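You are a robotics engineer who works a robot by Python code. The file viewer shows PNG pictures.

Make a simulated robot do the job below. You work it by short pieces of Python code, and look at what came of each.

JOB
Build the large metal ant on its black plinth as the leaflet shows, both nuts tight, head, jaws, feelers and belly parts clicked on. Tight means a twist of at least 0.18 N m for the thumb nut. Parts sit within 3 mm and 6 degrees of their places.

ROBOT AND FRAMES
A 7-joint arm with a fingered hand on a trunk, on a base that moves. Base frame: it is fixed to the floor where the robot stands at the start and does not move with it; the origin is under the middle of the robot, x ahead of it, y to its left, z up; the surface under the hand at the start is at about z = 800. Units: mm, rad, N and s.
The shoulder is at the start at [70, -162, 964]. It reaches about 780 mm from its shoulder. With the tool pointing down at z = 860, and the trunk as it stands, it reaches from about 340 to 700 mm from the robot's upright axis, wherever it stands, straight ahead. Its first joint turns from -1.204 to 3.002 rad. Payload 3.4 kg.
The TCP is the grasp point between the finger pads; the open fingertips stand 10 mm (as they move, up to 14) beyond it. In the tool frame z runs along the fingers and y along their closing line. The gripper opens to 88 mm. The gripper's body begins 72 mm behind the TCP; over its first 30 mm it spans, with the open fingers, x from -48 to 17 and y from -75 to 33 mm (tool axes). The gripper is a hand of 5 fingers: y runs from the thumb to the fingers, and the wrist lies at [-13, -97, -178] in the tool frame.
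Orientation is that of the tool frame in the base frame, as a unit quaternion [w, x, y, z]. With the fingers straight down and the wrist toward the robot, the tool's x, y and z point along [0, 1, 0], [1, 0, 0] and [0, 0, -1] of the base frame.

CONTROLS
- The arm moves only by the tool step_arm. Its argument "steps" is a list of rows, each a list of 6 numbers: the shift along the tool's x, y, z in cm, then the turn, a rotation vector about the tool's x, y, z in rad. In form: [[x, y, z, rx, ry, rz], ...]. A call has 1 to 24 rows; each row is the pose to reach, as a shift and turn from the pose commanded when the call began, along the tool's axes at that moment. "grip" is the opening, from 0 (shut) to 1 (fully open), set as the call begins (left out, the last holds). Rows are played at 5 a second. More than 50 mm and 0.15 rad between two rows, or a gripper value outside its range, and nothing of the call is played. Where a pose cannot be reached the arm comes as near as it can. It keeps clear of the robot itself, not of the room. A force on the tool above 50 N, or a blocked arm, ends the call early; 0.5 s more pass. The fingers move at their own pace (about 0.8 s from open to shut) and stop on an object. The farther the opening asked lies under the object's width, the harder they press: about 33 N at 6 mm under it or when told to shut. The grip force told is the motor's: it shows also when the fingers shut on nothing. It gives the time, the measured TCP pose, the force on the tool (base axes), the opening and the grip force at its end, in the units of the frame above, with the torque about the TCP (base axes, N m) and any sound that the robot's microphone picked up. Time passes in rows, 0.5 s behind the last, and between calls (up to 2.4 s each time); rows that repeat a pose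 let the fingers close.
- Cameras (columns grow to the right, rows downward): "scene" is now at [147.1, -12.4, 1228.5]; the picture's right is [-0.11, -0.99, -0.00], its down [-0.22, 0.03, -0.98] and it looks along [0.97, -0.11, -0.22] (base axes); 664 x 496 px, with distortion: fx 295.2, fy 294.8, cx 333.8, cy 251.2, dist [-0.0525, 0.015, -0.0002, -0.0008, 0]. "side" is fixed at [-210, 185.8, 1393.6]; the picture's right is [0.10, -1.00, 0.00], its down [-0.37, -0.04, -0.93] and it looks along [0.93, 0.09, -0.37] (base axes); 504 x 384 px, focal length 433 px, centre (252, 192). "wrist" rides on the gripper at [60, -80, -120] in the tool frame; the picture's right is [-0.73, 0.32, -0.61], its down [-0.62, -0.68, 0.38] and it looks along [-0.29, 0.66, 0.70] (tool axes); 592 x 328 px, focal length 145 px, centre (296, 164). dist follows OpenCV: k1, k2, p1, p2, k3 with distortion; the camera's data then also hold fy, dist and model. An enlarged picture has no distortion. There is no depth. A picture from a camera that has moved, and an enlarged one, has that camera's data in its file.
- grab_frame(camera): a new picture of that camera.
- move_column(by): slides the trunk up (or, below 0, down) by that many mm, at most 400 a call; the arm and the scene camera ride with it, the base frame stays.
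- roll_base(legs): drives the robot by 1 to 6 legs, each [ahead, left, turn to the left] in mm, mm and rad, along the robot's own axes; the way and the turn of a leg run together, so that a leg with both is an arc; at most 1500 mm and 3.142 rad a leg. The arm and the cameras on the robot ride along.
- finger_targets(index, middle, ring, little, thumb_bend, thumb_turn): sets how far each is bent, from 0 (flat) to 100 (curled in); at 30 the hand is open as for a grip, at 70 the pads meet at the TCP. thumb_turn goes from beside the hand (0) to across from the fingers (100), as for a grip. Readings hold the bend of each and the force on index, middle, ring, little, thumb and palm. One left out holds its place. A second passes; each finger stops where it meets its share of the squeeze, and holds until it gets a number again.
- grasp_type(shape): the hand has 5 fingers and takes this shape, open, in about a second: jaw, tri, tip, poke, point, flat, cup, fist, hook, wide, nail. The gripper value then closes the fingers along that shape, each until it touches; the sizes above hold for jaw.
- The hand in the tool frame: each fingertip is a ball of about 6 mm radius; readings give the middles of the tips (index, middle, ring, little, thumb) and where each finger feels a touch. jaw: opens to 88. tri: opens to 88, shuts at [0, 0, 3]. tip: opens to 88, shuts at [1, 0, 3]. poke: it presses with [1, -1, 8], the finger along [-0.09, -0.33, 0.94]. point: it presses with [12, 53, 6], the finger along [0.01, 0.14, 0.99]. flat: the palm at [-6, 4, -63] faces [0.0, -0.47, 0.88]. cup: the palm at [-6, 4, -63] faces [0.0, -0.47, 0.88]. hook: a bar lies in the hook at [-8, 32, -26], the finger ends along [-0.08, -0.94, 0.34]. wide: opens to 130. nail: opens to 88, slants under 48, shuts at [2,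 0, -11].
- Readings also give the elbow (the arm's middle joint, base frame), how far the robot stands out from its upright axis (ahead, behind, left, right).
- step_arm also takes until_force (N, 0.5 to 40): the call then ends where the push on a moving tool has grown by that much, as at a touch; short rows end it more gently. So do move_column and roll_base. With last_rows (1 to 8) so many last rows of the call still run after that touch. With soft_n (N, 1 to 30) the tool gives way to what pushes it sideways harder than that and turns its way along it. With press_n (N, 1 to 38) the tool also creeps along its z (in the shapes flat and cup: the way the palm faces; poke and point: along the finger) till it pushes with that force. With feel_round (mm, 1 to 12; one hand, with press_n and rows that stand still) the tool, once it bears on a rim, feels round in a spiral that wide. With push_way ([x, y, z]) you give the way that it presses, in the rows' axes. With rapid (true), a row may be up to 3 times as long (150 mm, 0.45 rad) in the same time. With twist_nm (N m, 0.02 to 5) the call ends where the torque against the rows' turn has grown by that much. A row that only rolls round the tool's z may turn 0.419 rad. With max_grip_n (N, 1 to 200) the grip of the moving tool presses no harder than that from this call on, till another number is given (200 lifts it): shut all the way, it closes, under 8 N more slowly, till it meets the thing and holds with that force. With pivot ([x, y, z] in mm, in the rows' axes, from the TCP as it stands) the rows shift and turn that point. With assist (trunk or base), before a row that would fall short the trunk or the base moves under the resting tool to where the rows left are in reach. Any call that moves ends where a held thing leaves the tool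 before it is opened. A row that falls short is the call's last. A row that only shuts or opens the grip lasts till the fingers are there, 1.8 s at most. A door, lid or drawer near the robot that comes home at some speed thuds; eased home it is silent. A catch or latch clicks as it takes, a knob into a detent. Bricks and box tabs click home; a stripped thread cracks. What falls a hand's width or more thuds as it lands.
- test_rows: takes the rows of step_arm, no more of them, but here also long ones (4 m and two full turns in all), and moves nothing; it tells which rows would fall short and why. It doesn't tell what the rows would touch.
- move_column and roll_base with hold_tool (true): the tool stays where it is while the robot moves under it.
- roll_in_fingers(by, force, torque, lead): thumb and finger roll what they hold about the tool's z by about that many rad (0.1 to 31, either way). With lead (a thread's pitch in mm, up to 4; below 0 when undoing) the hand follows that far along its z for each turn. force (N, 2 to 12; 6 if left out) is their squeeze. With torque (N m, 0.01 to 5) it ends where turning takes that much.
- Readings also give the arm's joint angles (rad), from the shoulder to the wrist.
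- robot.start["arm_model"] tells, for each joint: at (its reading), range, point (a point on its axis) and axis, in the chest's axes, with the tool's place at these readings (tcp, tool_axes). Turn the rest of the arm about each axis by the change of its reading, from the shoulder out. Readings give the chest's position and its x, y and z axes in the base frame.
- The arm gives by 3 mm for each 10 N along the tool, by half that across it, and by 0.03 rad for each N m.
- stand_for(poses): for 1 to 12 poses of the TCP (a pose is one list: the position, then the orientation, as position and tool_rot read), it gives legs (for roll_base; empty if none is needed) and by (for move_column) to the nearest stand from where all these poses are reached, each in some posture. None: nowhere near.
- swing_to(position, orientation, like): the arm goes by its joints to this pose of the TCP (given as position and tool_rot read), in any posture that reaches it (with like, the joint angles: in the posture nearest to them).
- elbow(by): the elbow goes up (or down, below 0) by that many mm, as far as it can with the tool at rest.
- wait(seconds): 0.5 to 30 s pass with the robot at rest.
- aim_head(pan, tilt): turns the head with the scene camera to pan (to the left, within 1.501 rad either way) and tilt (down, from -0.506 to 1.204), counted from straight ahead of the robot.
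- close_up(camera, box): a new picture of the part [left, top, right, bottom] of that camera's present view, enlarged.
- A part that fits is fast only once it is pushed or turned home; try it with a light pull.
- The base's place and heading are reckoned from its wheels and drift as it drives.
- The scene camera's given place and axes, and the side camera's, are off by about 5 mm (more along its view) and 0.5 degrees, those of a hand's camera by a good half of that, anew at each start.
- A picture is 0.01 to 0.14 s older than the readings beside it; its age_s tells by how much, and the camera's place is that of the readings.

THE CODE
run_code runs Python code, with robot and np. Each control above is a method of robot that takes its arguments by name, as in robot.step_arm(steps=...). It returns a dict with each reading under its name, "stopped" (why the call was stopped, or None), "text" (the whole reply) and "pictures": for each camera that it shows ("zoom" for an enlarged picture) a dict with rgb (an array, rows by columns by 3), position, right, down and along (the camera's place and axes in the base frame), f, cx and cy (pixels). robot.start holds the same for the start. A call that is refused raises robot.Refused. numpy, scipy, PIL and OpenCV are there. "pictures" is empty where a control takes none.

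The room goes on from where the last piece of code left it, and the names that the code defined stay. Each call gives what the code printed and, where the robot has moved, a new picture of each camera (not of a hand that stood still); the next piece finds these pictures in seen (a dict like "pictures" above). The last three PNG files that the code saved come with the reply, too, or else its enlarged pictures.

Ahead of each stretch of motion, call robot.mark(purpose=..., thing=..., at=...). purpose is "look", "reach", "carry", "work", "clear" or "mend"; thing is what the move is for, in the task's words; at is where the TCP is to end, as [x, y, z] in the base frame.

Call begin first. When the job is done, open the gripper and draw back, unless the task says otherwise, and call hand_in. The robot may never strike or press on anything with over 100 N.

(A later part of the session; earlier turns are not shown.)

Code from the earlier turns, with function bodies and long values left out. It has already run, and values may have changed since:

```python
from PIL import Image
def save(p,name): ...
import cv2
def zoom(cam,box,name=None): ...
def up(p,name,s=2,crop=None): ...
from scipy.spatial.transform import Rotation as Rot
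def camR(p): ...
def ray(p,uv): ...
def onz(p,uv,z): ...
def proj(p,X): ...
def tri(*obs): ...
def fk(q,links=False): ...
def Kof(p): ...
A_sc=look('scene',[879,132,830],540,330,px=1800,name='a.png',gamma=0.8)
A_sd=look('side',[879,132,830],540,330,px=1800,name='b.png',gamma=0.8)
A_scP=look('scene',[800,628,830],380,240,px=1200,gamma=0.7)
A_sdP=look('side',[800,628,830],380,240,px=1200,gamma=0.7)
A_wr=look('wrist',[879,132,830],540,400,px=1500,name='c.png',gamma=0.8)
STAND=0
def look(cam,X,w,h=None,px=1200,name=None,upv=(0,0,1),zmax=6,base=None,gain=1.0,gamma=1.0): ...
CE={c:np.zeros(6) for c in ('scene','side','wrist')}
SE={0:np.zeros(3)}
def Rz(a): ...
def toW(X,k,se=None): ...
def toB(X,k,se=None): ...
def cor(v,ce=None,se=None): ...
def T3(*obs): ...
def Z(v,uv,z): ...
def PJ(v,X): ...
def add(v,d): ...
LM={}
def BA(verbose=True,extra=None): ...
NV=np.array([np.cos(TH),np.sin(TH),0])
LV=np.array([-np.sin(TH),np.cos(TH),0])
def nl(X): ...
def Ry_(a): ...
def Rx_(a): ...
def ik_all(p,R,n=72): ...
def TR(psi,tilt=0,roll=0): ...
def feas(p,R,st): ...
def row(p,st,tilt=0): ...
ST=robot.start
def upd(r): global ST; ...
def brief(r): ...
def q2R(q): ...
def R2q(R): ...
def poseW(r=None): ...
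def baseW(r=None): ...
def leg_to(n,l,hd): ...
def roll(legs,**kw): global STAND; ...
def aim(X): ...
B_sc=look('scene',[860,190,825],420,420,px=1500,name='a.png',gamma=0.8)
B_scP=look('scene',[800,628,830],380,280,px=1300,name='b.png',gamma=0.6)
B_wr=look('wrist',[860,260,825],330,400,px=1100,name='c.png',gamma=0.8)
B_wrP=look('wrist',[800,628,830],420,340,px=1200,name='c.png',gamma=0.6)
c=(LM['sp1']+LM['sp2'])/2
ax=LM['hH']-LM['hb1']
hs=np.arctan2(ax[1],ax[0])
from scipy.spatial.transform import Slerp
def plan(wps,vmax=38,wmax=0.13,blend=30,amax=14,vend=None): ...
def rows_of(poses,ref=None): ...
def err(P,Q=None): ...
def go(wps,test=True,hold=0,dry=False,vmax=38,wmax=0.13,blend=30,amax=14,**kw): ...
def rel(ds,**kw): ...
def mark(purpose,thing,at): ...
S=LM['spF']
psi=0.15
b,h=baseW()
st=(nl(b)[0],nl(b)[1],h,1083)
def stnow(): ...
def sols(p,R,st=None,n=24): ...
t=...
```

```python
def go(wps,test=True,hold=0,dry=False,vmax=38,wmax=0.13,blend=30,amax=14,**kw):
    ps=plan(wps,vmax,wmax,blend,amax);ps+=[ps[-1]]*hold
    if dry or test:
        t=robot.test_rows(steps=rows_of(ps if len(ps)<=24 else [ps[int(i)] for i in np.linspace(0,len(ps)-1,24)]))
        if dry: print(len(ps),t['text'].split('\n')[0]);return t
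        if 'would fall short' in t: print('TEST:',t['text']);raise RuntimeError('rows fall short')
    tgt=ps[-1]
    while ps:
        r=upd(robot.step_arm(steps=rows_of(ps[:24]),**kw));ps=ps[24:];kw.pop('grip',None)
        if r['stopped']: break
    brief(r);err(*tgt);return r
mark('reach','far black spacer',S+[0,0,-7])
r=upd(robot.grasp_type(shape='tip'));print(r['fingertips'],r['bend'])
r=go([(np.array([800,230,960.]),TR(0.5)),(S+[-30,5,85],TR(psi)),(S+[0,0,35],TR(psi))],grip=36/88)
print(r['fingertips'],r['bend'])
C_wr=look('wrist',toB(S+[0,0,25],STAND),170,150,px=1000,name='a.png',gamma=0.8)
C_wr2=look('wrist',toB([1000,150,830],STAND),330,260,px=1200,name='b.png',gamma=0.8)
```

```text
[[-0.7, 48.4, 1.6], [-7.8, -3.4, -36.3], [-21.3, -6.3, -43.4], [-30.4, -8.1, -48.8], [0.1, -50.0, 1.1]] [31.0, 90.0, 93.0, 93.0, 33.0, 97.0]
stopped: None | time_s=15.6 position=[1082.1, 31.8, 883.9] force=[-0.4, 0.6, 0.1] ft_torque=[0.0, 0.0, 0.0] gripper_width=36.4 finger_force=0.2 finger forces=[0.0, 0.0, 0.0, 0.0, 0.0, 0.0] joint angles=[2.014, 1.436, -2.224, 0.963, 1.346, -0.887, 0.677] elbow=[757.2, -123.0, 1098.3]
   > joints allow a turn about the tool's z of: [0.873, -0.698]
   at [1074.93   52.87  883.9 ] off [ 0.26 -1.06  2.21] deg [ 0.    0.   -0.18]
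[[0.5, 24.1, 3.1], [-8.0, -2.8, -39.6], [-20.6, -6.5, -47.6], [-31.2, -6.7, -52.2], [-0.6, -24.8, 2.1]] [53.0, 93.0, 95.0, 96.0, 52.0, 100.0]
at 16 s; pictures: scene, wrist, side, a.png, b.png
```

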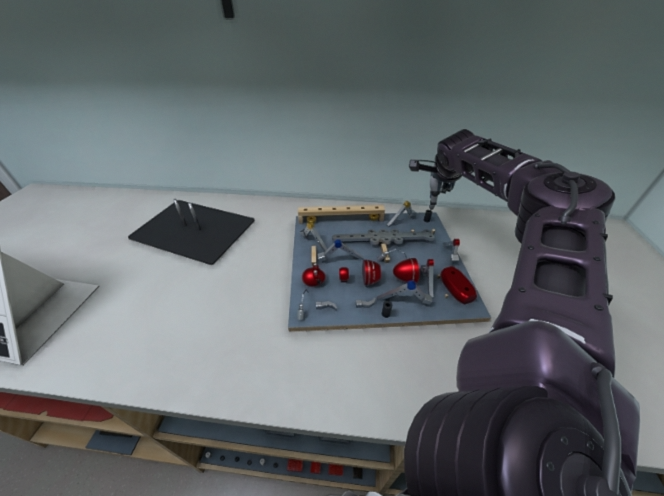

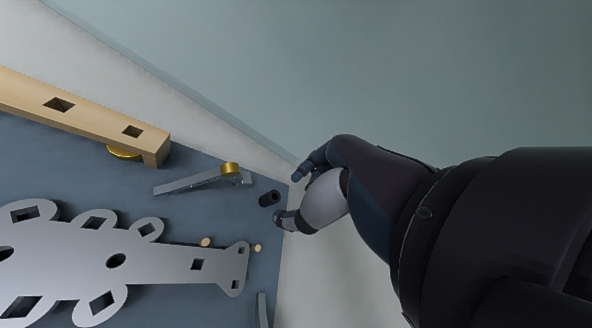

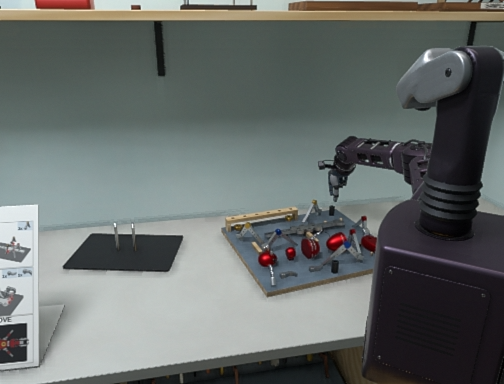

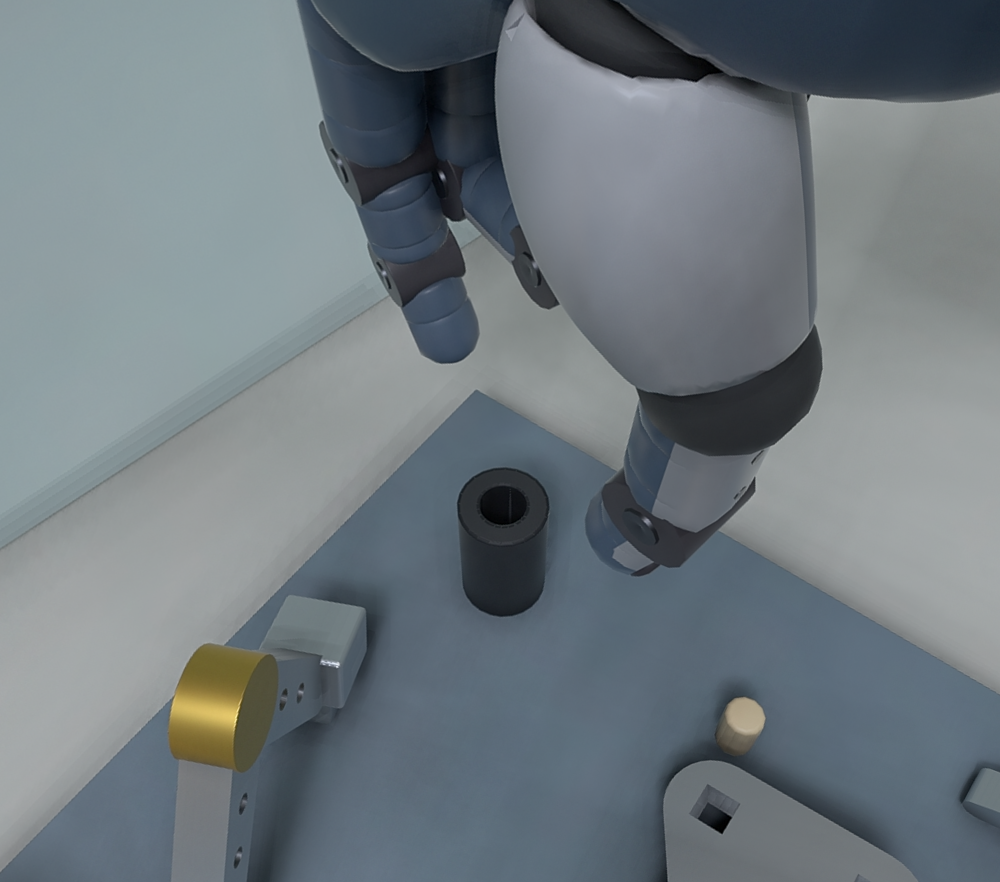

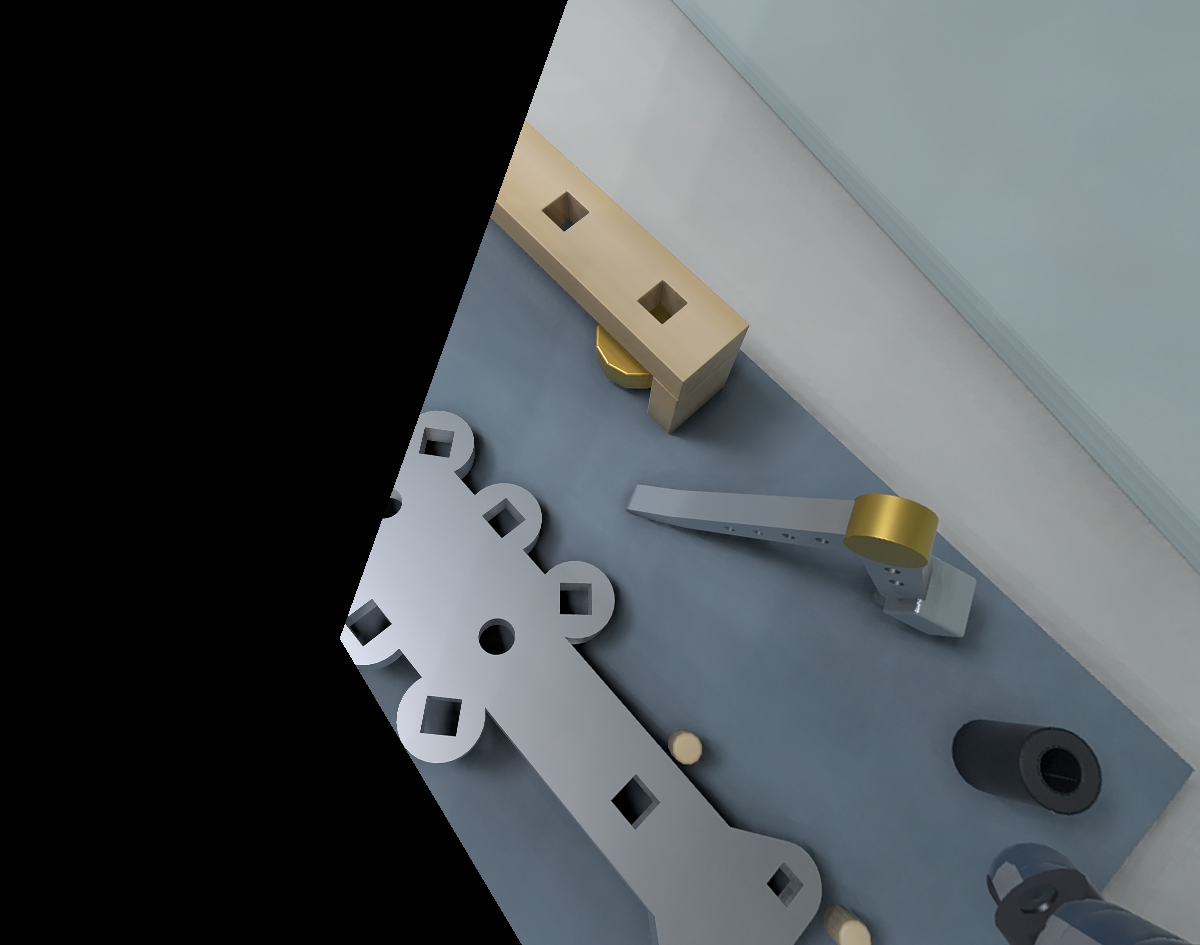

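```python
add(C_wr,dict(spF=(503,506),tBR=(477,391),pin2=(745,716),hJL=(715,809)))
add(C_wr2,dict(spF=(1061,771),tBR=(1194,770),pin1=(687,748),hJL=(785,885),r5=(565,211),r6=(662,302),hLR=(437,443),hLM=(504,518),hLF=(576,599),hRM=(367,623),hRF=(441,716),sp2=(497,636),hH=(635,802)))
C_sc=look('scene',toB([930,20,830],STAND),300,380,px=1200,name='a.png',gamma=0.8)
p,R=poseW()
C_sch=look('scene',ST['position']+np.array([0,0,10]),140,160,px=700,name='b.png',gamma=0.7)
C_sdh=look('side',p+[0,0,10],140,160,px=700,name='c.png',gamma=0.7)
BA()
for k in ['spF','tBR','tFL','r1','r6','pt1','pb1']: print(k,LM[k])
tips=np.array(ST['fingertips'])@R.T+p
print(PJ(C_wr,tips[[0,4]]),PJ(C_sch,tips[[0,4]]),PJ(C_sdh,tips[[0,4]]))
```

```text
scene 0 rms 0.19 [('hLF', [0.7, -0.1])]
side 0 rms 0.18 []
wrist 0 rms 0.16 []
scene 1 rms 0.14 []
wrist 1 rms 0.17 []
scene 0 rms 0.12 []
side 0 rms 0.14 []
scene 1 rms 0.13 []
wrist 1 rms 0.22 []
wrist 1 rms 0.17 []
wrist 1 rms 0.12 []
scene [-0.27  0.24 -0.24] [-0.14 -2.6   4.47]
side [ 0.16  0.16 -0.08] [-1.05 -0.5   4.42]
wrist [-0.25 -0.02  0.33] [0.11 1.08 0.79]
stand 1 [-14.29  15.31] 1.2728981577115936
spF [1076.41   50.15  845.51]
tBR [1127.32   31.58  814.95]
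tFL [631.85 229.91 815.18]
r1 [943.05 350.64 852.63]
r6 [1025.9   181.21  853.05]
pt1 [802.7  649.4  892.43]
pb1 [802.12 649.01 808.38]
[[410.45 313.21]
 [591.78 499.74]] [[325.37 393.46]
 [357.91 514.25]] [[308.65 442.29]
 [374.74 524.63]]
at 16 s; pictures: a.png, b.png, c.png
```

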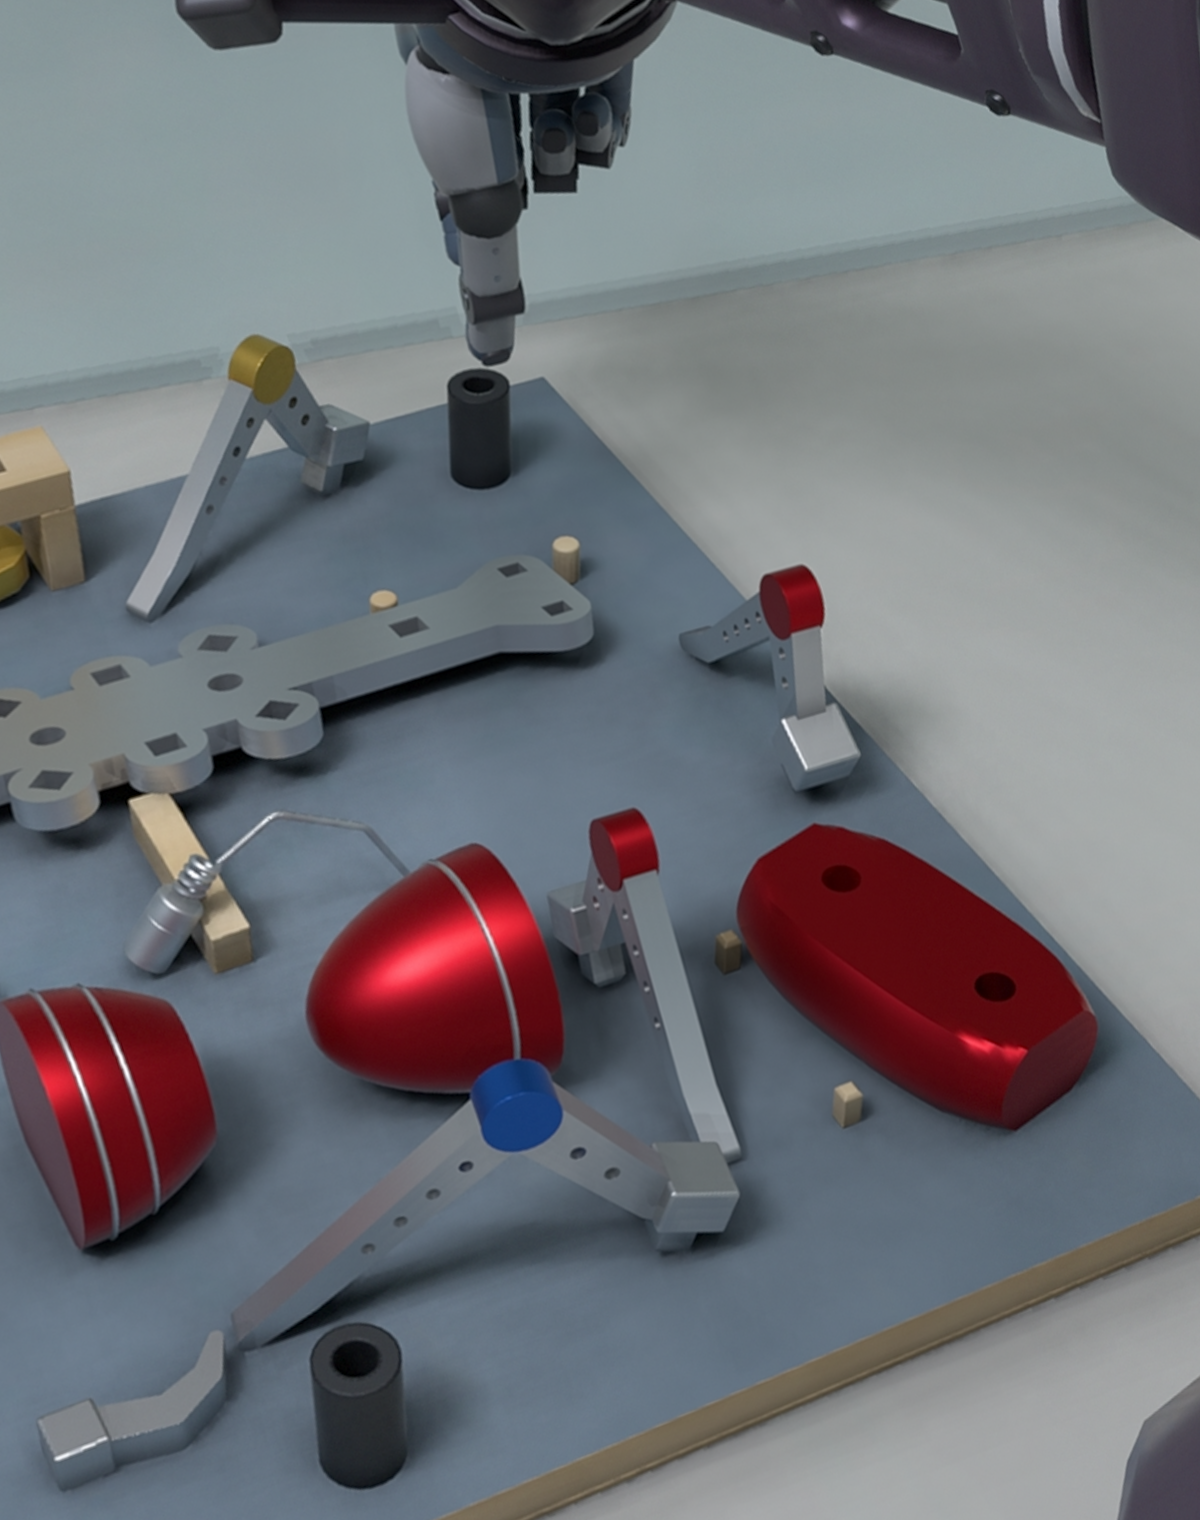

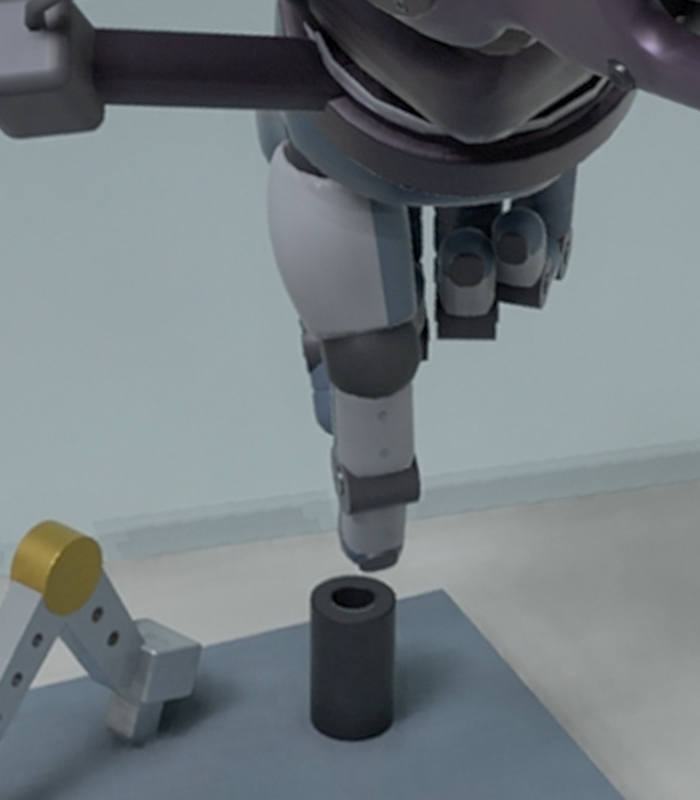

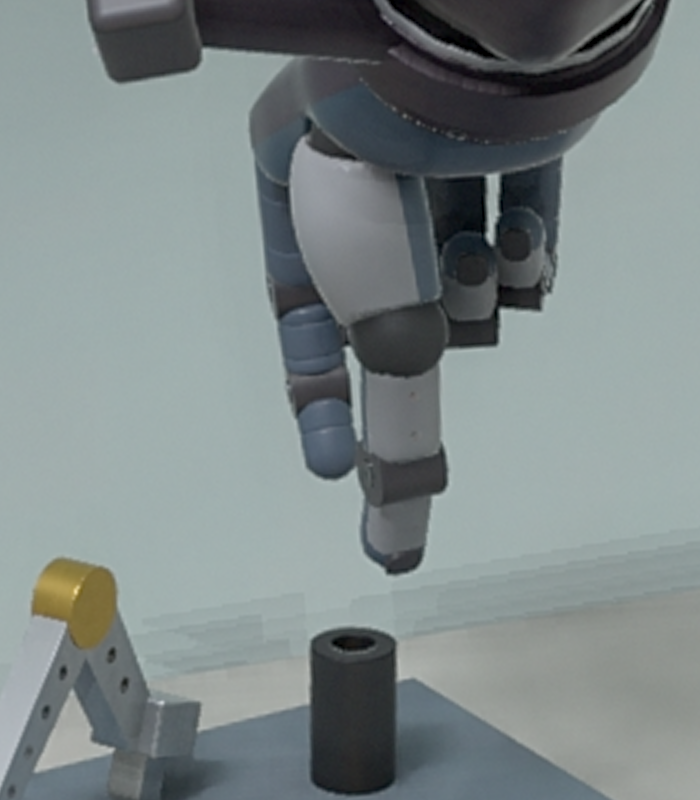

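```python
Rr=q2R(ST['tool_rot']);print(Rr.T@(C_wr['position']-ST['position']), (C_wr['Rb']@Rr).round(4))
r0=robot.start;w0=r0['pictures']['wrist'];print(q2R(r0['tool_rot']).T@(w0['position']-r0['position']))
p,R=poseW();tips=np.array(ST['fingertips'])@R.T+p
def draw(v,pts=None,circ=None,lines=None,name=None,col=(0,255,0)):
    im=v['rgb'].copy();w=cor(v)
    if pts is not None:
        for u in proj(w,pts): cv2.drawMarker(im,(int(round(u[0])),int(round(u[1]))),col,cv2.MARKER_CROSS,11,1)
    for X,rad in (circ or []):
        u=proj(w,X)[0];cv2.circle(im,(int(u[0]*16),int(u[1]*16)),int(16*rad*v['f']/np.linalg.norm(X-w['position'])),col,1,cv2.LINE_AA,4)
    for L in (lines or []):
        cv2.polylines(im,[np.round(proj(w,L)*16).astype(np.int32)],False,col,1,cv2.LINE_AA,4)
    if name: Image.fromarray(im).save(name)
    return im
def side_by(ims,name):
    h=max(i.shape[0] for i in ims);Image.fromarray(np.hstack([np.pad(i,((0,h-i.shape[0]),(0,4),(0,0))) for i in ims])).save(name)
vw=look('wrist',ST['position'],70,60,px=700,gamma=0.8)
side_by([draw(v,tips[[0,4]],[(t,6) for t in tips[[0,4]]]) for v in (vw,C_sch,C_sdh)],'a.png')
print(T3((C_wr,(447,331)),(C_sdh,(330,452))),tips[0])
print(T3((C_wr,(625,533)),(C_sdh,(393,541)),(C_sch,(372,538))),tips[4])
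q=np.array(ST['joint angles']);pf,Rf=fk(q);A=np.array(ST['chest axes']);print(A,A@pf+ST['chest position'],A.T@pf+ST['chest position'],ST['position'])
```

```text
[  58.31  -81.79 -121.9 ] [[-0.72  0.32 -0.61]
 [-0.62 -0.68  0.38]
 [-0.29  0.66  0.69]]
[  61.22  -78.97 -121.53]
(array([1091.55,   53.25,  881.33]), [0.03, 0.03]) [1098.59   56.36  880.8 ]
(array([1044.15,   46.  ,  880.43]), [0.64, 0.42, 0.3]) [1050.38   48.13  881.8 ]
[[ 0.41  0.91 -0.  ]
 [-0.91  0.41  0.  ]
 [ 0.   -0.    1.  ]] [-174.5  -712.05  888.91] [1080.81   33.73  885.  ] [1082.1, 31.8, 883.9]
at 16 s; pictures: none, as the robot has not moved
```

```python
def side_by(ims,name):
    h=max(i.shape[0] for i in ims);im=np.hstack([np.pad(i,((0,h-i.shape[0]),(0,4),(0,0))) for i in ims])
    if im.shape[1]>1900: im=cv2.resize(im,None,fx=1900/im.shape[1],fy=1900/im.shape[1],interpolation=cv2.INTER_AREA)
    Image.fromarray(im).save(name)
side_by([draw(v,tips[[0,4]],[(t,6) for t in tips[[0,4]]]) for v in (vw,C_sdh)],'a.png')
g=robot.grab_frame(camera='wrist');print(g.keys());print(g['text'])
for i in range(3):
    g=robot.grab_frame(camera='wrist')['pictures']['wrist'];print(g['position'],g['along'].tolist())
print(ST['pictures'].keys(), ST['position'],ST['tool_rot'])
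Rb=q2R([-0.001,0.212,0.977,0.0]);print(Rb.T@(B_wr['position']-[593.9,395.8,1116.8]), (B_wr['Rb']@Rb).round(4).tolist())
Rb=q2R([-0.002, 0.707, 0.707, 0.0]);print(Rb.T@(A_wr['position']-[539.0, -100.5, 1116.2]),(A_wr['Rb']@Rb).round(4).tolist())
print((C_wr['Rb']@Rr).round(4).tolist())
print(A_wr['position']-[539.0, -100.5, 1116.2]-Rb@[60,-80,-120],B_wr['position']-[593.9,395.8,1116.8]-q2R([-0.001,0.212,0.977,0.0])@[60,-80,-120],C_wr['position']-ST['position']-Rr@[60,-80,-120])
```

```text
dict_keys(['stopped', 'text', 'taken', 'pictures'])
taken
[ 993.7   79.5 1005.8] [0.6882, -0.2083, -0.6949]
[ 993.7   79.5 1005.8] [0.6882, -0.2083, -0.6949]
[ 993.7   79.5 1005.8] [0.6882, -0.2083, -0.6949]
dict_keys([]) [1082.1, 31.8, 883.9] [0.0, 0.662, 0.75, 0.0]
[  58.94  -78.65 -120.25] [[-0.7271, 0.3222, -0.6062], [-0.6223, -0.6821, 0.384], [-0.2897, 0.6565, 0.6965]]
[  60.94  -79.04 -121.7 ] [[-0.7252, 0.3217, -0.6088], [-0.624, -0.6809, 0.3834], [-0.2912, 0.6579, 0.6945]]
[[-0.7239, 0.3229, -0.6097], [-0.625, -0.6812, 0.3813], [-0.2922, 0.6571, 0.6949]]
[0.96 0.94 1.7 ] [1.53 0.79 0.25] [-1.57 -1.9   1.9 ]
at 16 s; pictures: a.png
```

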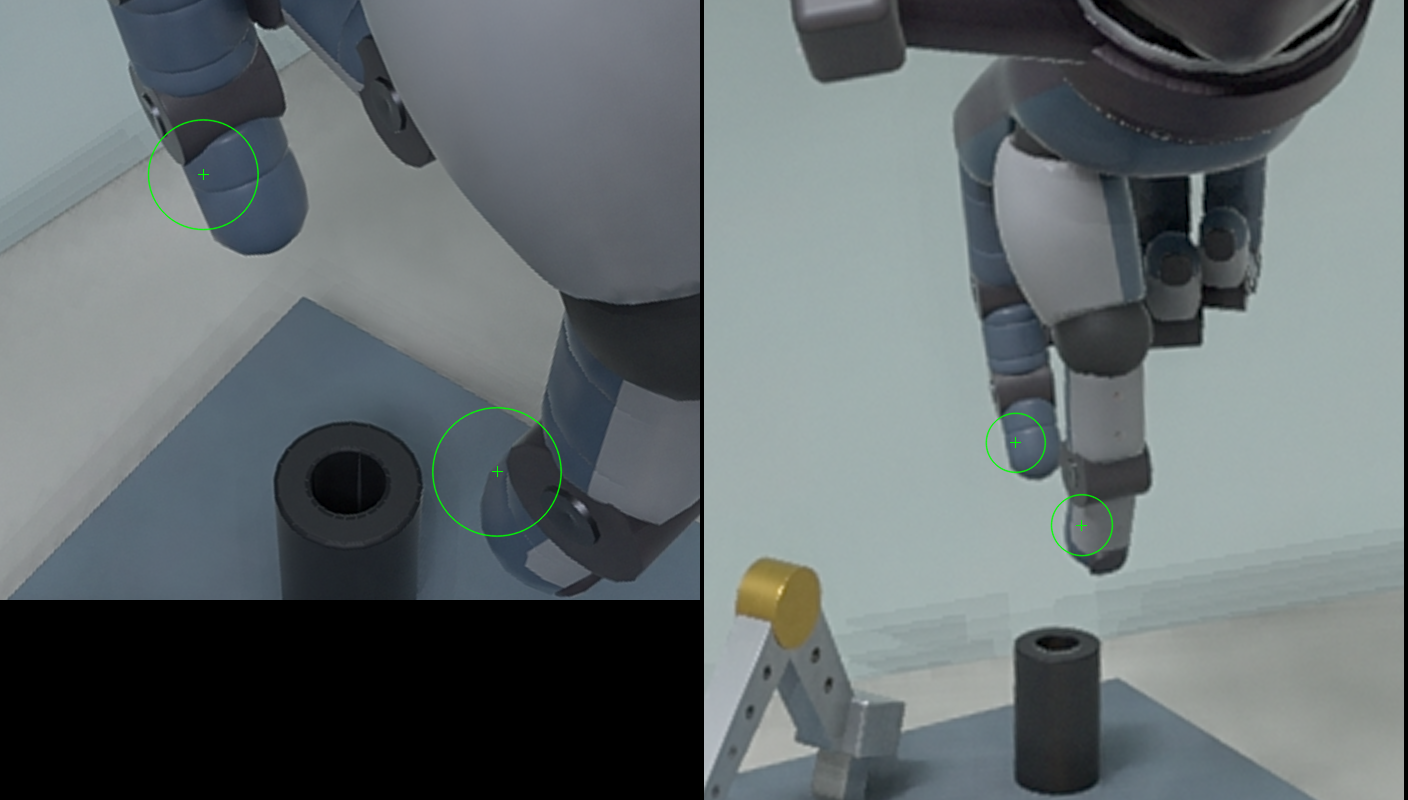

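```python
M=np.array([[-0.7254,0.3223,-0.6082],[-0.6238,-0.6814,0.3829],[-0.291,0.6572,0.6953]]);U,_,Vt=np.linalg.svd(M);RCT=U@Vt;PCT=np.array([60,-80,-120.])
def tool_from_cam(b):
    Rb=b['Rb'] if 'Rb' in b else camR(b);R=Rb.T@RCT;return np.array(b['position'])-R@PCT,R
WB=None
def upd(r):
    global ST,WB
    ST=r;WB=r['pictures'].get('wrist') if r.get('pictures') else None
    if WB is None: WB=robot.grab_frame(camera='wrist')['pictures']['wrist']
    return r
upd(ST)
def poseB(): return tool_from_cam(WB)
def poseW(r=None):
    p,R=poseB();return toW(p,STAND),Rz(SE[STAND][2])@R
TIPOBS=[]
pB,RB=poseB();ft=np.array(ST['fingertips'])
for v,i,uv in [(vw,0,(255,203)),(vw,4,(546,532)),(C_sdh,0,(329,450)),(C_sdh,4,(393,542)),(C_sch,4,(372,537))]:
    TIPOBS.append((v,pB+RB@ft[i],STAND,np.array(uv,float)))
def tipres(ce,se,X):
    out=[]
    for v,P,k,uv in TIPOBS:
        w=cor(v,ce,se);Pw=toW(P,k,se);out.append((proj(w,Pw)[0]-uv)*np.linalg.norm(Pw-w['position'])/v['f']/0.4)
    return np.concatenate(out)
add(C_sc,dict(spF=(479,385),spN=(356,1359),tBR=(543,377),pin1=(383,599),pin2=(566,545),hJL=(512,570),hJR=(556,609),hH=(408,627),hLF=(218,643),hLM=(110,675),hRF=(277,710),hRM=(165,744),hRR=(50,780),sp1=(47,736),sp2=(225,682),th1=(841,879),th2=(994,986),sq2=(847,1089)))
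print(tipres(CE,SE,None)*0.4)
BA(extra=tipres);print(tipres(CE,SE,None)*0.4)
for k in ['spF','tBR','tFL','r1','r6','pt1','pb1']: print(k,LM[k])
print(poseW()[0])
```

```text
[-3.19 -4.25 -1.75 -6.43 -1.3  -2.93 -0.73 -4.78 -0.08 -5.22]
scene 0 rms 0.22 [('hLF', [0.8, -0.1])]
side 0 rms 0.19 [('hb1', [0.7, 0.3])]
wrist 0 rms 0.20 []
scene 1 rms 0.15 []
wrist 1 rms 0.18 []
scene 0 rms 0.11 []
side 0 rms 0.12 []
scene 1 rms 0.13 []
wrist 1 rms 0.27 []
wrist 1 rms 0.15 []
wrist 1 rms 0.17 []
scene 1 rms 0.14 []
scene [-0.36  0.21 -0.27] [ 0.12 -7.94  2.04]
side [ 0.08  0.19 -0.16] [-2.42 -6.91  1.23]
wrist [-0.3   0.01  0.29] [ 3.06 -2.52 -1.27]
stand 1 [-14.    14.79] 1.242695405356903
[-1.4  -0.13 -0.47 -2.88 -0.25  1.68  0.27 -0.14  0.58 -0.68]
spF [1078.7    50.19  849.55]
tBR [1129.61   31.61  819.04]
tFL [633.98 230.53 818.57]
r1 [946.07 351.75 855.78]
r6 [1028.22  181.65  856.9 ]
pt1 [805.43 651.95 895.41]
pb1 [804.64 651.43 811.05]
[1073.44   49.54  885.9 ]
at 16 s; pictures: none, as the robot has not moved
```

```python
BA(verbose=False)
TIP0=(pB.copy(),RB.copy(),STAND)
def calcPP():
    a=T3(*[(v,uv) for v,P,k,uv in [TIPOBS[0],TIPOBS[2]]])[0];b=T3(*[(v,uv) for v,P,k,uv in [TIPOBS[1],TIPOBS[3],TIPOBS[4]]])[0]
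    f=lambda X:TIP0[1].T@(toB(X,TIP0[2])-TIP0[0])
    return f(a),f(b)
a,b=calcPP();print(a,b,CE['wrist'][3:]);PP=(a+b)/2;PP[2]=a[2]
for v,rd in [(A_wr,([539.0,-100.5,1116.2],[-0.002,0.707,0.707,0.0])),(B_wr,([593.9,395.8,1116.8],[-0.001,0.212,0.977,0.0])),(B_wrP,([593.9,395.8,1116.8],[-0.001,0.212,0.977,0.0])),(C_wr,(ST['position'],ST['tool_rot'])),(C_wr2,(ST['position'],ST['tool_rot']))]: v['read']=rd
_look1=look
def look(cam,X,w,h=None,px=800,name=None,upv=(0,0,1),zmax=6,gain=1.0,gamma=0.8):
    """X in world"""
    b=WB if cam=='wrist' else robot.grab_frame(camera=cam)['pictures'][cam]
    v=_look1(cam,X if cam=='side' else toB(X,STAND),w,h,px,name,upv,zmax,b,gain,gamma)
    v['read']=(ST['position'],ST['tool_rot']);v['tool']=poseB();return v
def pinch(X,R): return (np.array(X,float)-R@PP,R)
S=LM['spF'];Rg=TR(psi,0.25);print(S)
r=go([pinch(S+[0,0,15],Rg),pinch(S+[0,0,-9],Rg)],blend=8,amax=8,vmax=20,wmax=0.1)
def three(X,w=70,h=70,px=600,name='a.png',cams=('wrist','scene','side'),gamma=0.7):
    vs=[look(c,X,w,h,px=px,gamma=gamma) for c in cams];side_by([v['rgb'] for v in vs],name);return vs
vs=three(S+[0,0,-5])
```

```text
[ 0.73 18.06  4.01] [  0.33 -29.95   5.4 ] [0.04 1.14 0.83]
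[1076.19   50.08  845.49]
stopped: None | time_s=17.3 position=[1090.0, 33.2, 838.5] force=[-0.6, 0.5, 0.1] ft_torque=[-0.01, 0.0, 0.02] gripper_width=36.4 finger_force=0.0 finger forces=[0.0, 0.0, 0.1, 0.0, 0.1, 0.0] joint angles=[1.728, 1.429, -2.187, 0.799, 1.904, -0.574, 0.417] elbow=[758.1, -121.1, 1077.6]
   > joints allow a turn about the tool's z of: [0.873, 0.0]
   at [1082.66   52.26  837.73] off [ 0.37  2.77 -2.5 ] deg [-0.08 -0.02 -0.09]
at 17 s; pictures: scene, wrist, side, a.png
```

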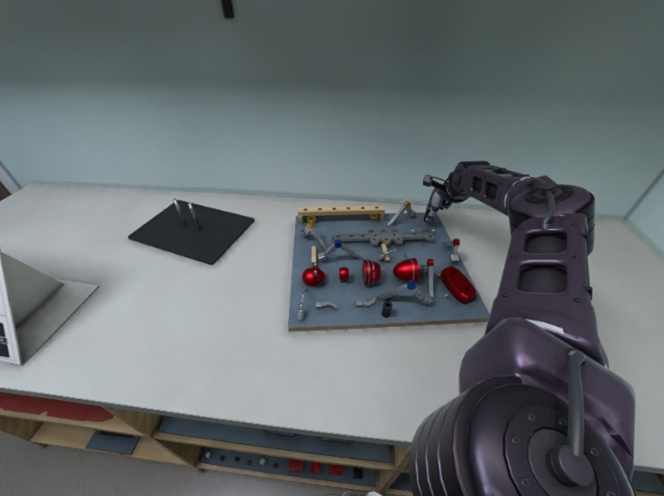

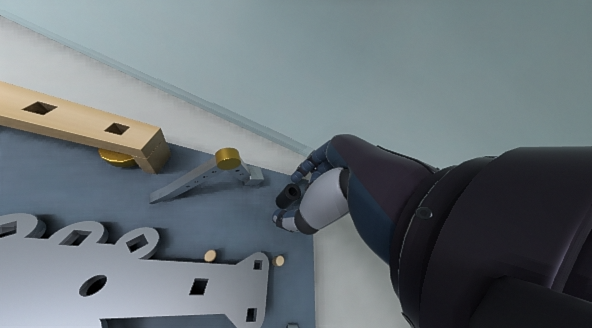

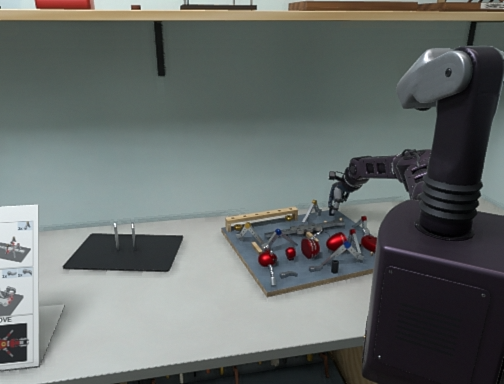

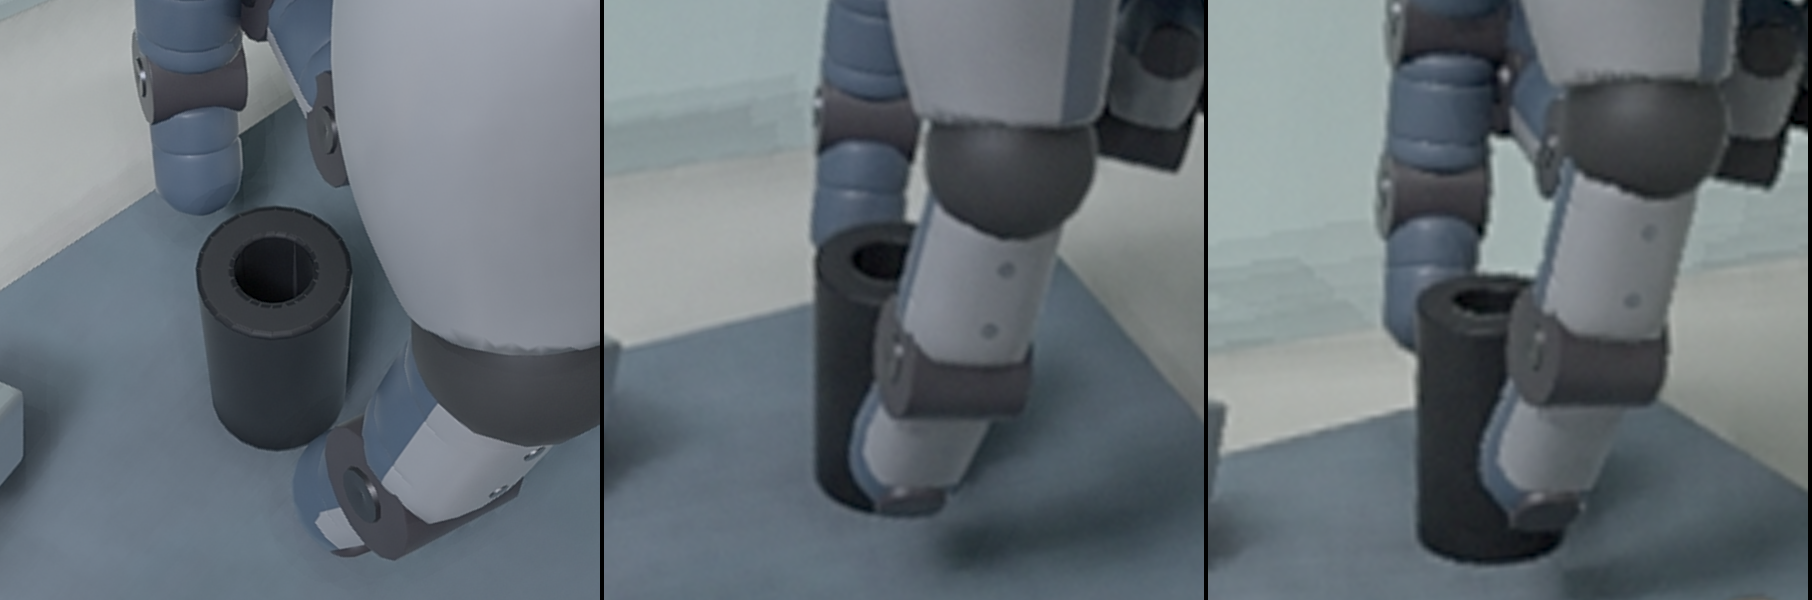

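```python
D_wr=vs[0];D_sc=vs[1];D_sd=vs[2]
print('pred',PJ(D_wr,S),'seen (274,270)')
pB,RB=poseB();print(pB-ST['position'],np.degrees(Rot.from_matrix(RB@q2R(ST['tool_rot']).T).as_rotvec()))
D_wr2=look('wrist',[1020,100,830],260,230,px=1200,name='a.png')
names=['spF','r5','r6','hLR','hLM','hLF','sp2','hH','hJL','hJR','pin1','pin2']
for k in names: print(k,PJ(D_wr2,LM[k])[0])
draw(D_wr2,np.array([LM[k] for k in names]),name='a.png');
```

```text
pred [[290.08 265.84]] seen (274,270)
[ 0.09 -1.6  -0.77] [-0.01  0.01 -0.1 ]
spF [995.07 554.9 ]
r5 [263.45 100.85]
r6 [406.36 171.93]
hLR [207.1  429.12]
hLM [311.01 489.2 ]
hLF [420.38 554.16]
sp2 [332.82 621.98]
hH [543.49 753.29]
hJL [739.15 787.9 ]
hJR [674.62 934.18]
pin1 [590.09 676.24]
pin2 [830.78 819.7 ]
at 17 s; pictures: a.png
```

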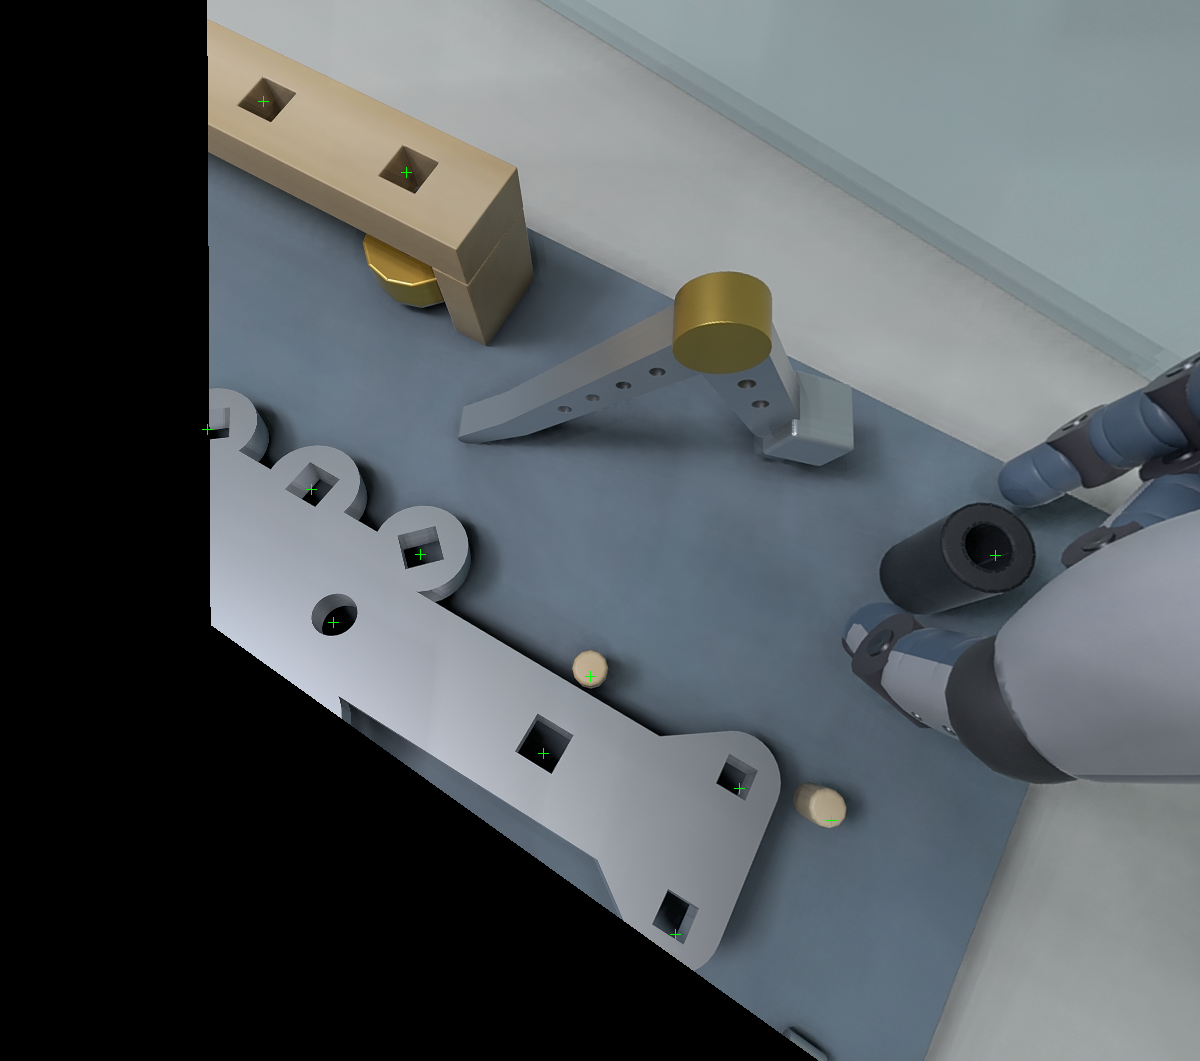

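```python
add(D_wr2,dict(r5=(267,100),r6=(409,170),hLM=(312,485),hLF=(421,548),sp2=(334,615),hH=(544,743),hJL=(737,777),hJR=(676,917),pin1=(591,667),pin2=(827,807),spF=(989,548)))
add(D_wr,dict(spF=(274,270)))
WV=[A_wr,B_wr,B_wrP,C_wr,C_wr2,D_wr,D_wr2,vw]
vw['read']=C_wr['read']
for v in WV: v.setdefault('pos_rep',v['position'].copy())
def use(h):
    for v in WV:
        R=v['Rb'].T@RCT
        v['position']=v['pos_rep'].copy() if h=='cam' else np.array(v['read'][0])+R@PCT
for h in ('cam','read'):
    use(h);print('---',h);BA();print(LM['spF'],LM['tBR'],LM['tFL'],LM['pb1'],np.linalg.norm(LM['r6']-LM['r1']),np.linalg.norm(LM['tBR']-LM['tBL']))
```

```text
--- cam
scene 0 rms 0.23 [('hLF', [0.7, -0.0])]
side 0 rms 0.20 []
wrist 0 rms 0.19 []
scene 1 rms 0.14 []
wrist 1 rms 0.17 []
scene 0 rms 0.12 []
side 0 rms 0.12 []
scene 1 rms 0.12 []
wrist 1 rms 0.31 []
wrist 1 rms 0.28 []
wrist 1 rms 0.39 [('r5', [0.7, 0.3]), ('sp2', [0.7, -0.0]), ('hH', [0.5, -0.6])]
scene 1 rms 0.14 []
wrist 1 rms 0.51 [('hH', [-0.4, 0.7]), ('hJL', [-0.3, 1.1]), ('pin1', [-0.5, 0.7]), ('pin2', [-0.1, 1.2])]
wrist 1 rms 0.37 []
scene [-0.25  0.15 -0.29] [ 0.72 -6.17  2.36]
side [ 0.16  0.11 -0.11] [-0.89 -4.69  2.12]
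wrist [-0.26 -0.02  0.28] [ 2.78 -1.92 -1.85]
stand 1 [-14.14  15.31] 1.2418088600670187
[1077.77   50.96  849.65] [1128.44   32.32  819.33] [632.99 230.52 818.84] [803.33 650.91 811.74] 188.9202584528159 397.10853447200344
--- read
scene 0 rms 0.22 [('hLF', [0.8, -0.1])]
side 0 rms 0.18 []
wrist 0 rms 0.19 []
scene 1 rms 0.14 []
wrist 1 rms 0.22 []
scene 0 rms 0.12 []
side 0 rms 0.15 []
scene 1 rms 0.15 []
wrist 1 rms 0.22 []
wrist 1 rms 0.25 []
wrist 1 rms 0.26 []
scene 1 rms 0.13 []
wrist 1 rms 0.29 []
wrist 1 rms 0.12 []
scene [-0.11  0.16 -0.23] [ 0.64 -4.    0.99]
side [0.3  0.02 0.02] [ 2.38 -1.38  0.73]
wrist [-0.04 -0.11  0.35] [ 5.1   0.11 -1.72]
stand 1 [-14.51  14.48] 1.2941807382003307
[1079.29   49.73  848.27] [1130.51   31.45  817.67] [632.17 229.38 817.98] [802.29 649.74 812.65] 189.28024385789064 398.253852504457
at 17 s; pictures: none, as the robot has not moved
```

```python
def poseB():
    return np.array(ST['position'],float),camR(WB).T@RCT
def look(cam,X,w,h=None,px=800,name=None,upv=(0,0,1),zmax=6,gain=1.0,gamma=0.8):
    """X in world"""
    b=WB if cam=='wrist' else robot.grab_frame(camera=cam)['pictures'][cam]
    v=_look1(cam,X if cam=='side' else toB(X,STAND),w,h,px,name,upv,zmax,b,gain,gamma)
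    v['read']=(ST['position'],ST['tool_rot']);v['tool']=poseB();v['pos_rep']=v['position'].copy()
    if cam=='wrist': v['position']=v['tool'][0]+v['tool'][1]@PCT
    return v
pC=np.array(C_wr['read'][0]);RC=C_wr['Rb'].T@RCT
TIPOBS=[(v,pC+RC@ft[i],1,np.array(uv,float)) for v,i,uv in [(vw,0,(255,203)),(vw,4,(546,532)),(C_sdh,0,(329,450)),(C_sdh,4,(393,542)),(C_sch,4,(372,537))]]
TIP0=(pC,RC,1)
print(tipres(CE,SE,None)*0.4,calcPP(),ft[[0,4]])
p,R=poseW();print('spacer top in tool',R.T@(LM['spF']-p),' axis at tips',R.T@(LM['spF']-[0,0,13]-p))
tips=np.array(ST['fingertips'])@R.T+p
side_by([draw(v,np.vstack([tips[[0,4]],LM['spF']]),[(t,6) for t in tips[[0,4]]]) for v in (D_wr,D_sc,D_sd)],'a.png')
```

```text
[-3.82  0.65 -3.02 -2.1  -3.03  2.29 -2.57  0.26 -2.19 -0.46] (array([-1.34, 19.44, -0.87]), array([ -1.85, -28.72,   0.62])) [[  0.5  24.1   3.1]
 [ -0.6 -24.8   2.1]]
spacer top in tool [ -0.43  -3.77 -10.19]  axis at tips [-3.63 -3.77  2.41]
at 17 s; pictures: a.png
```

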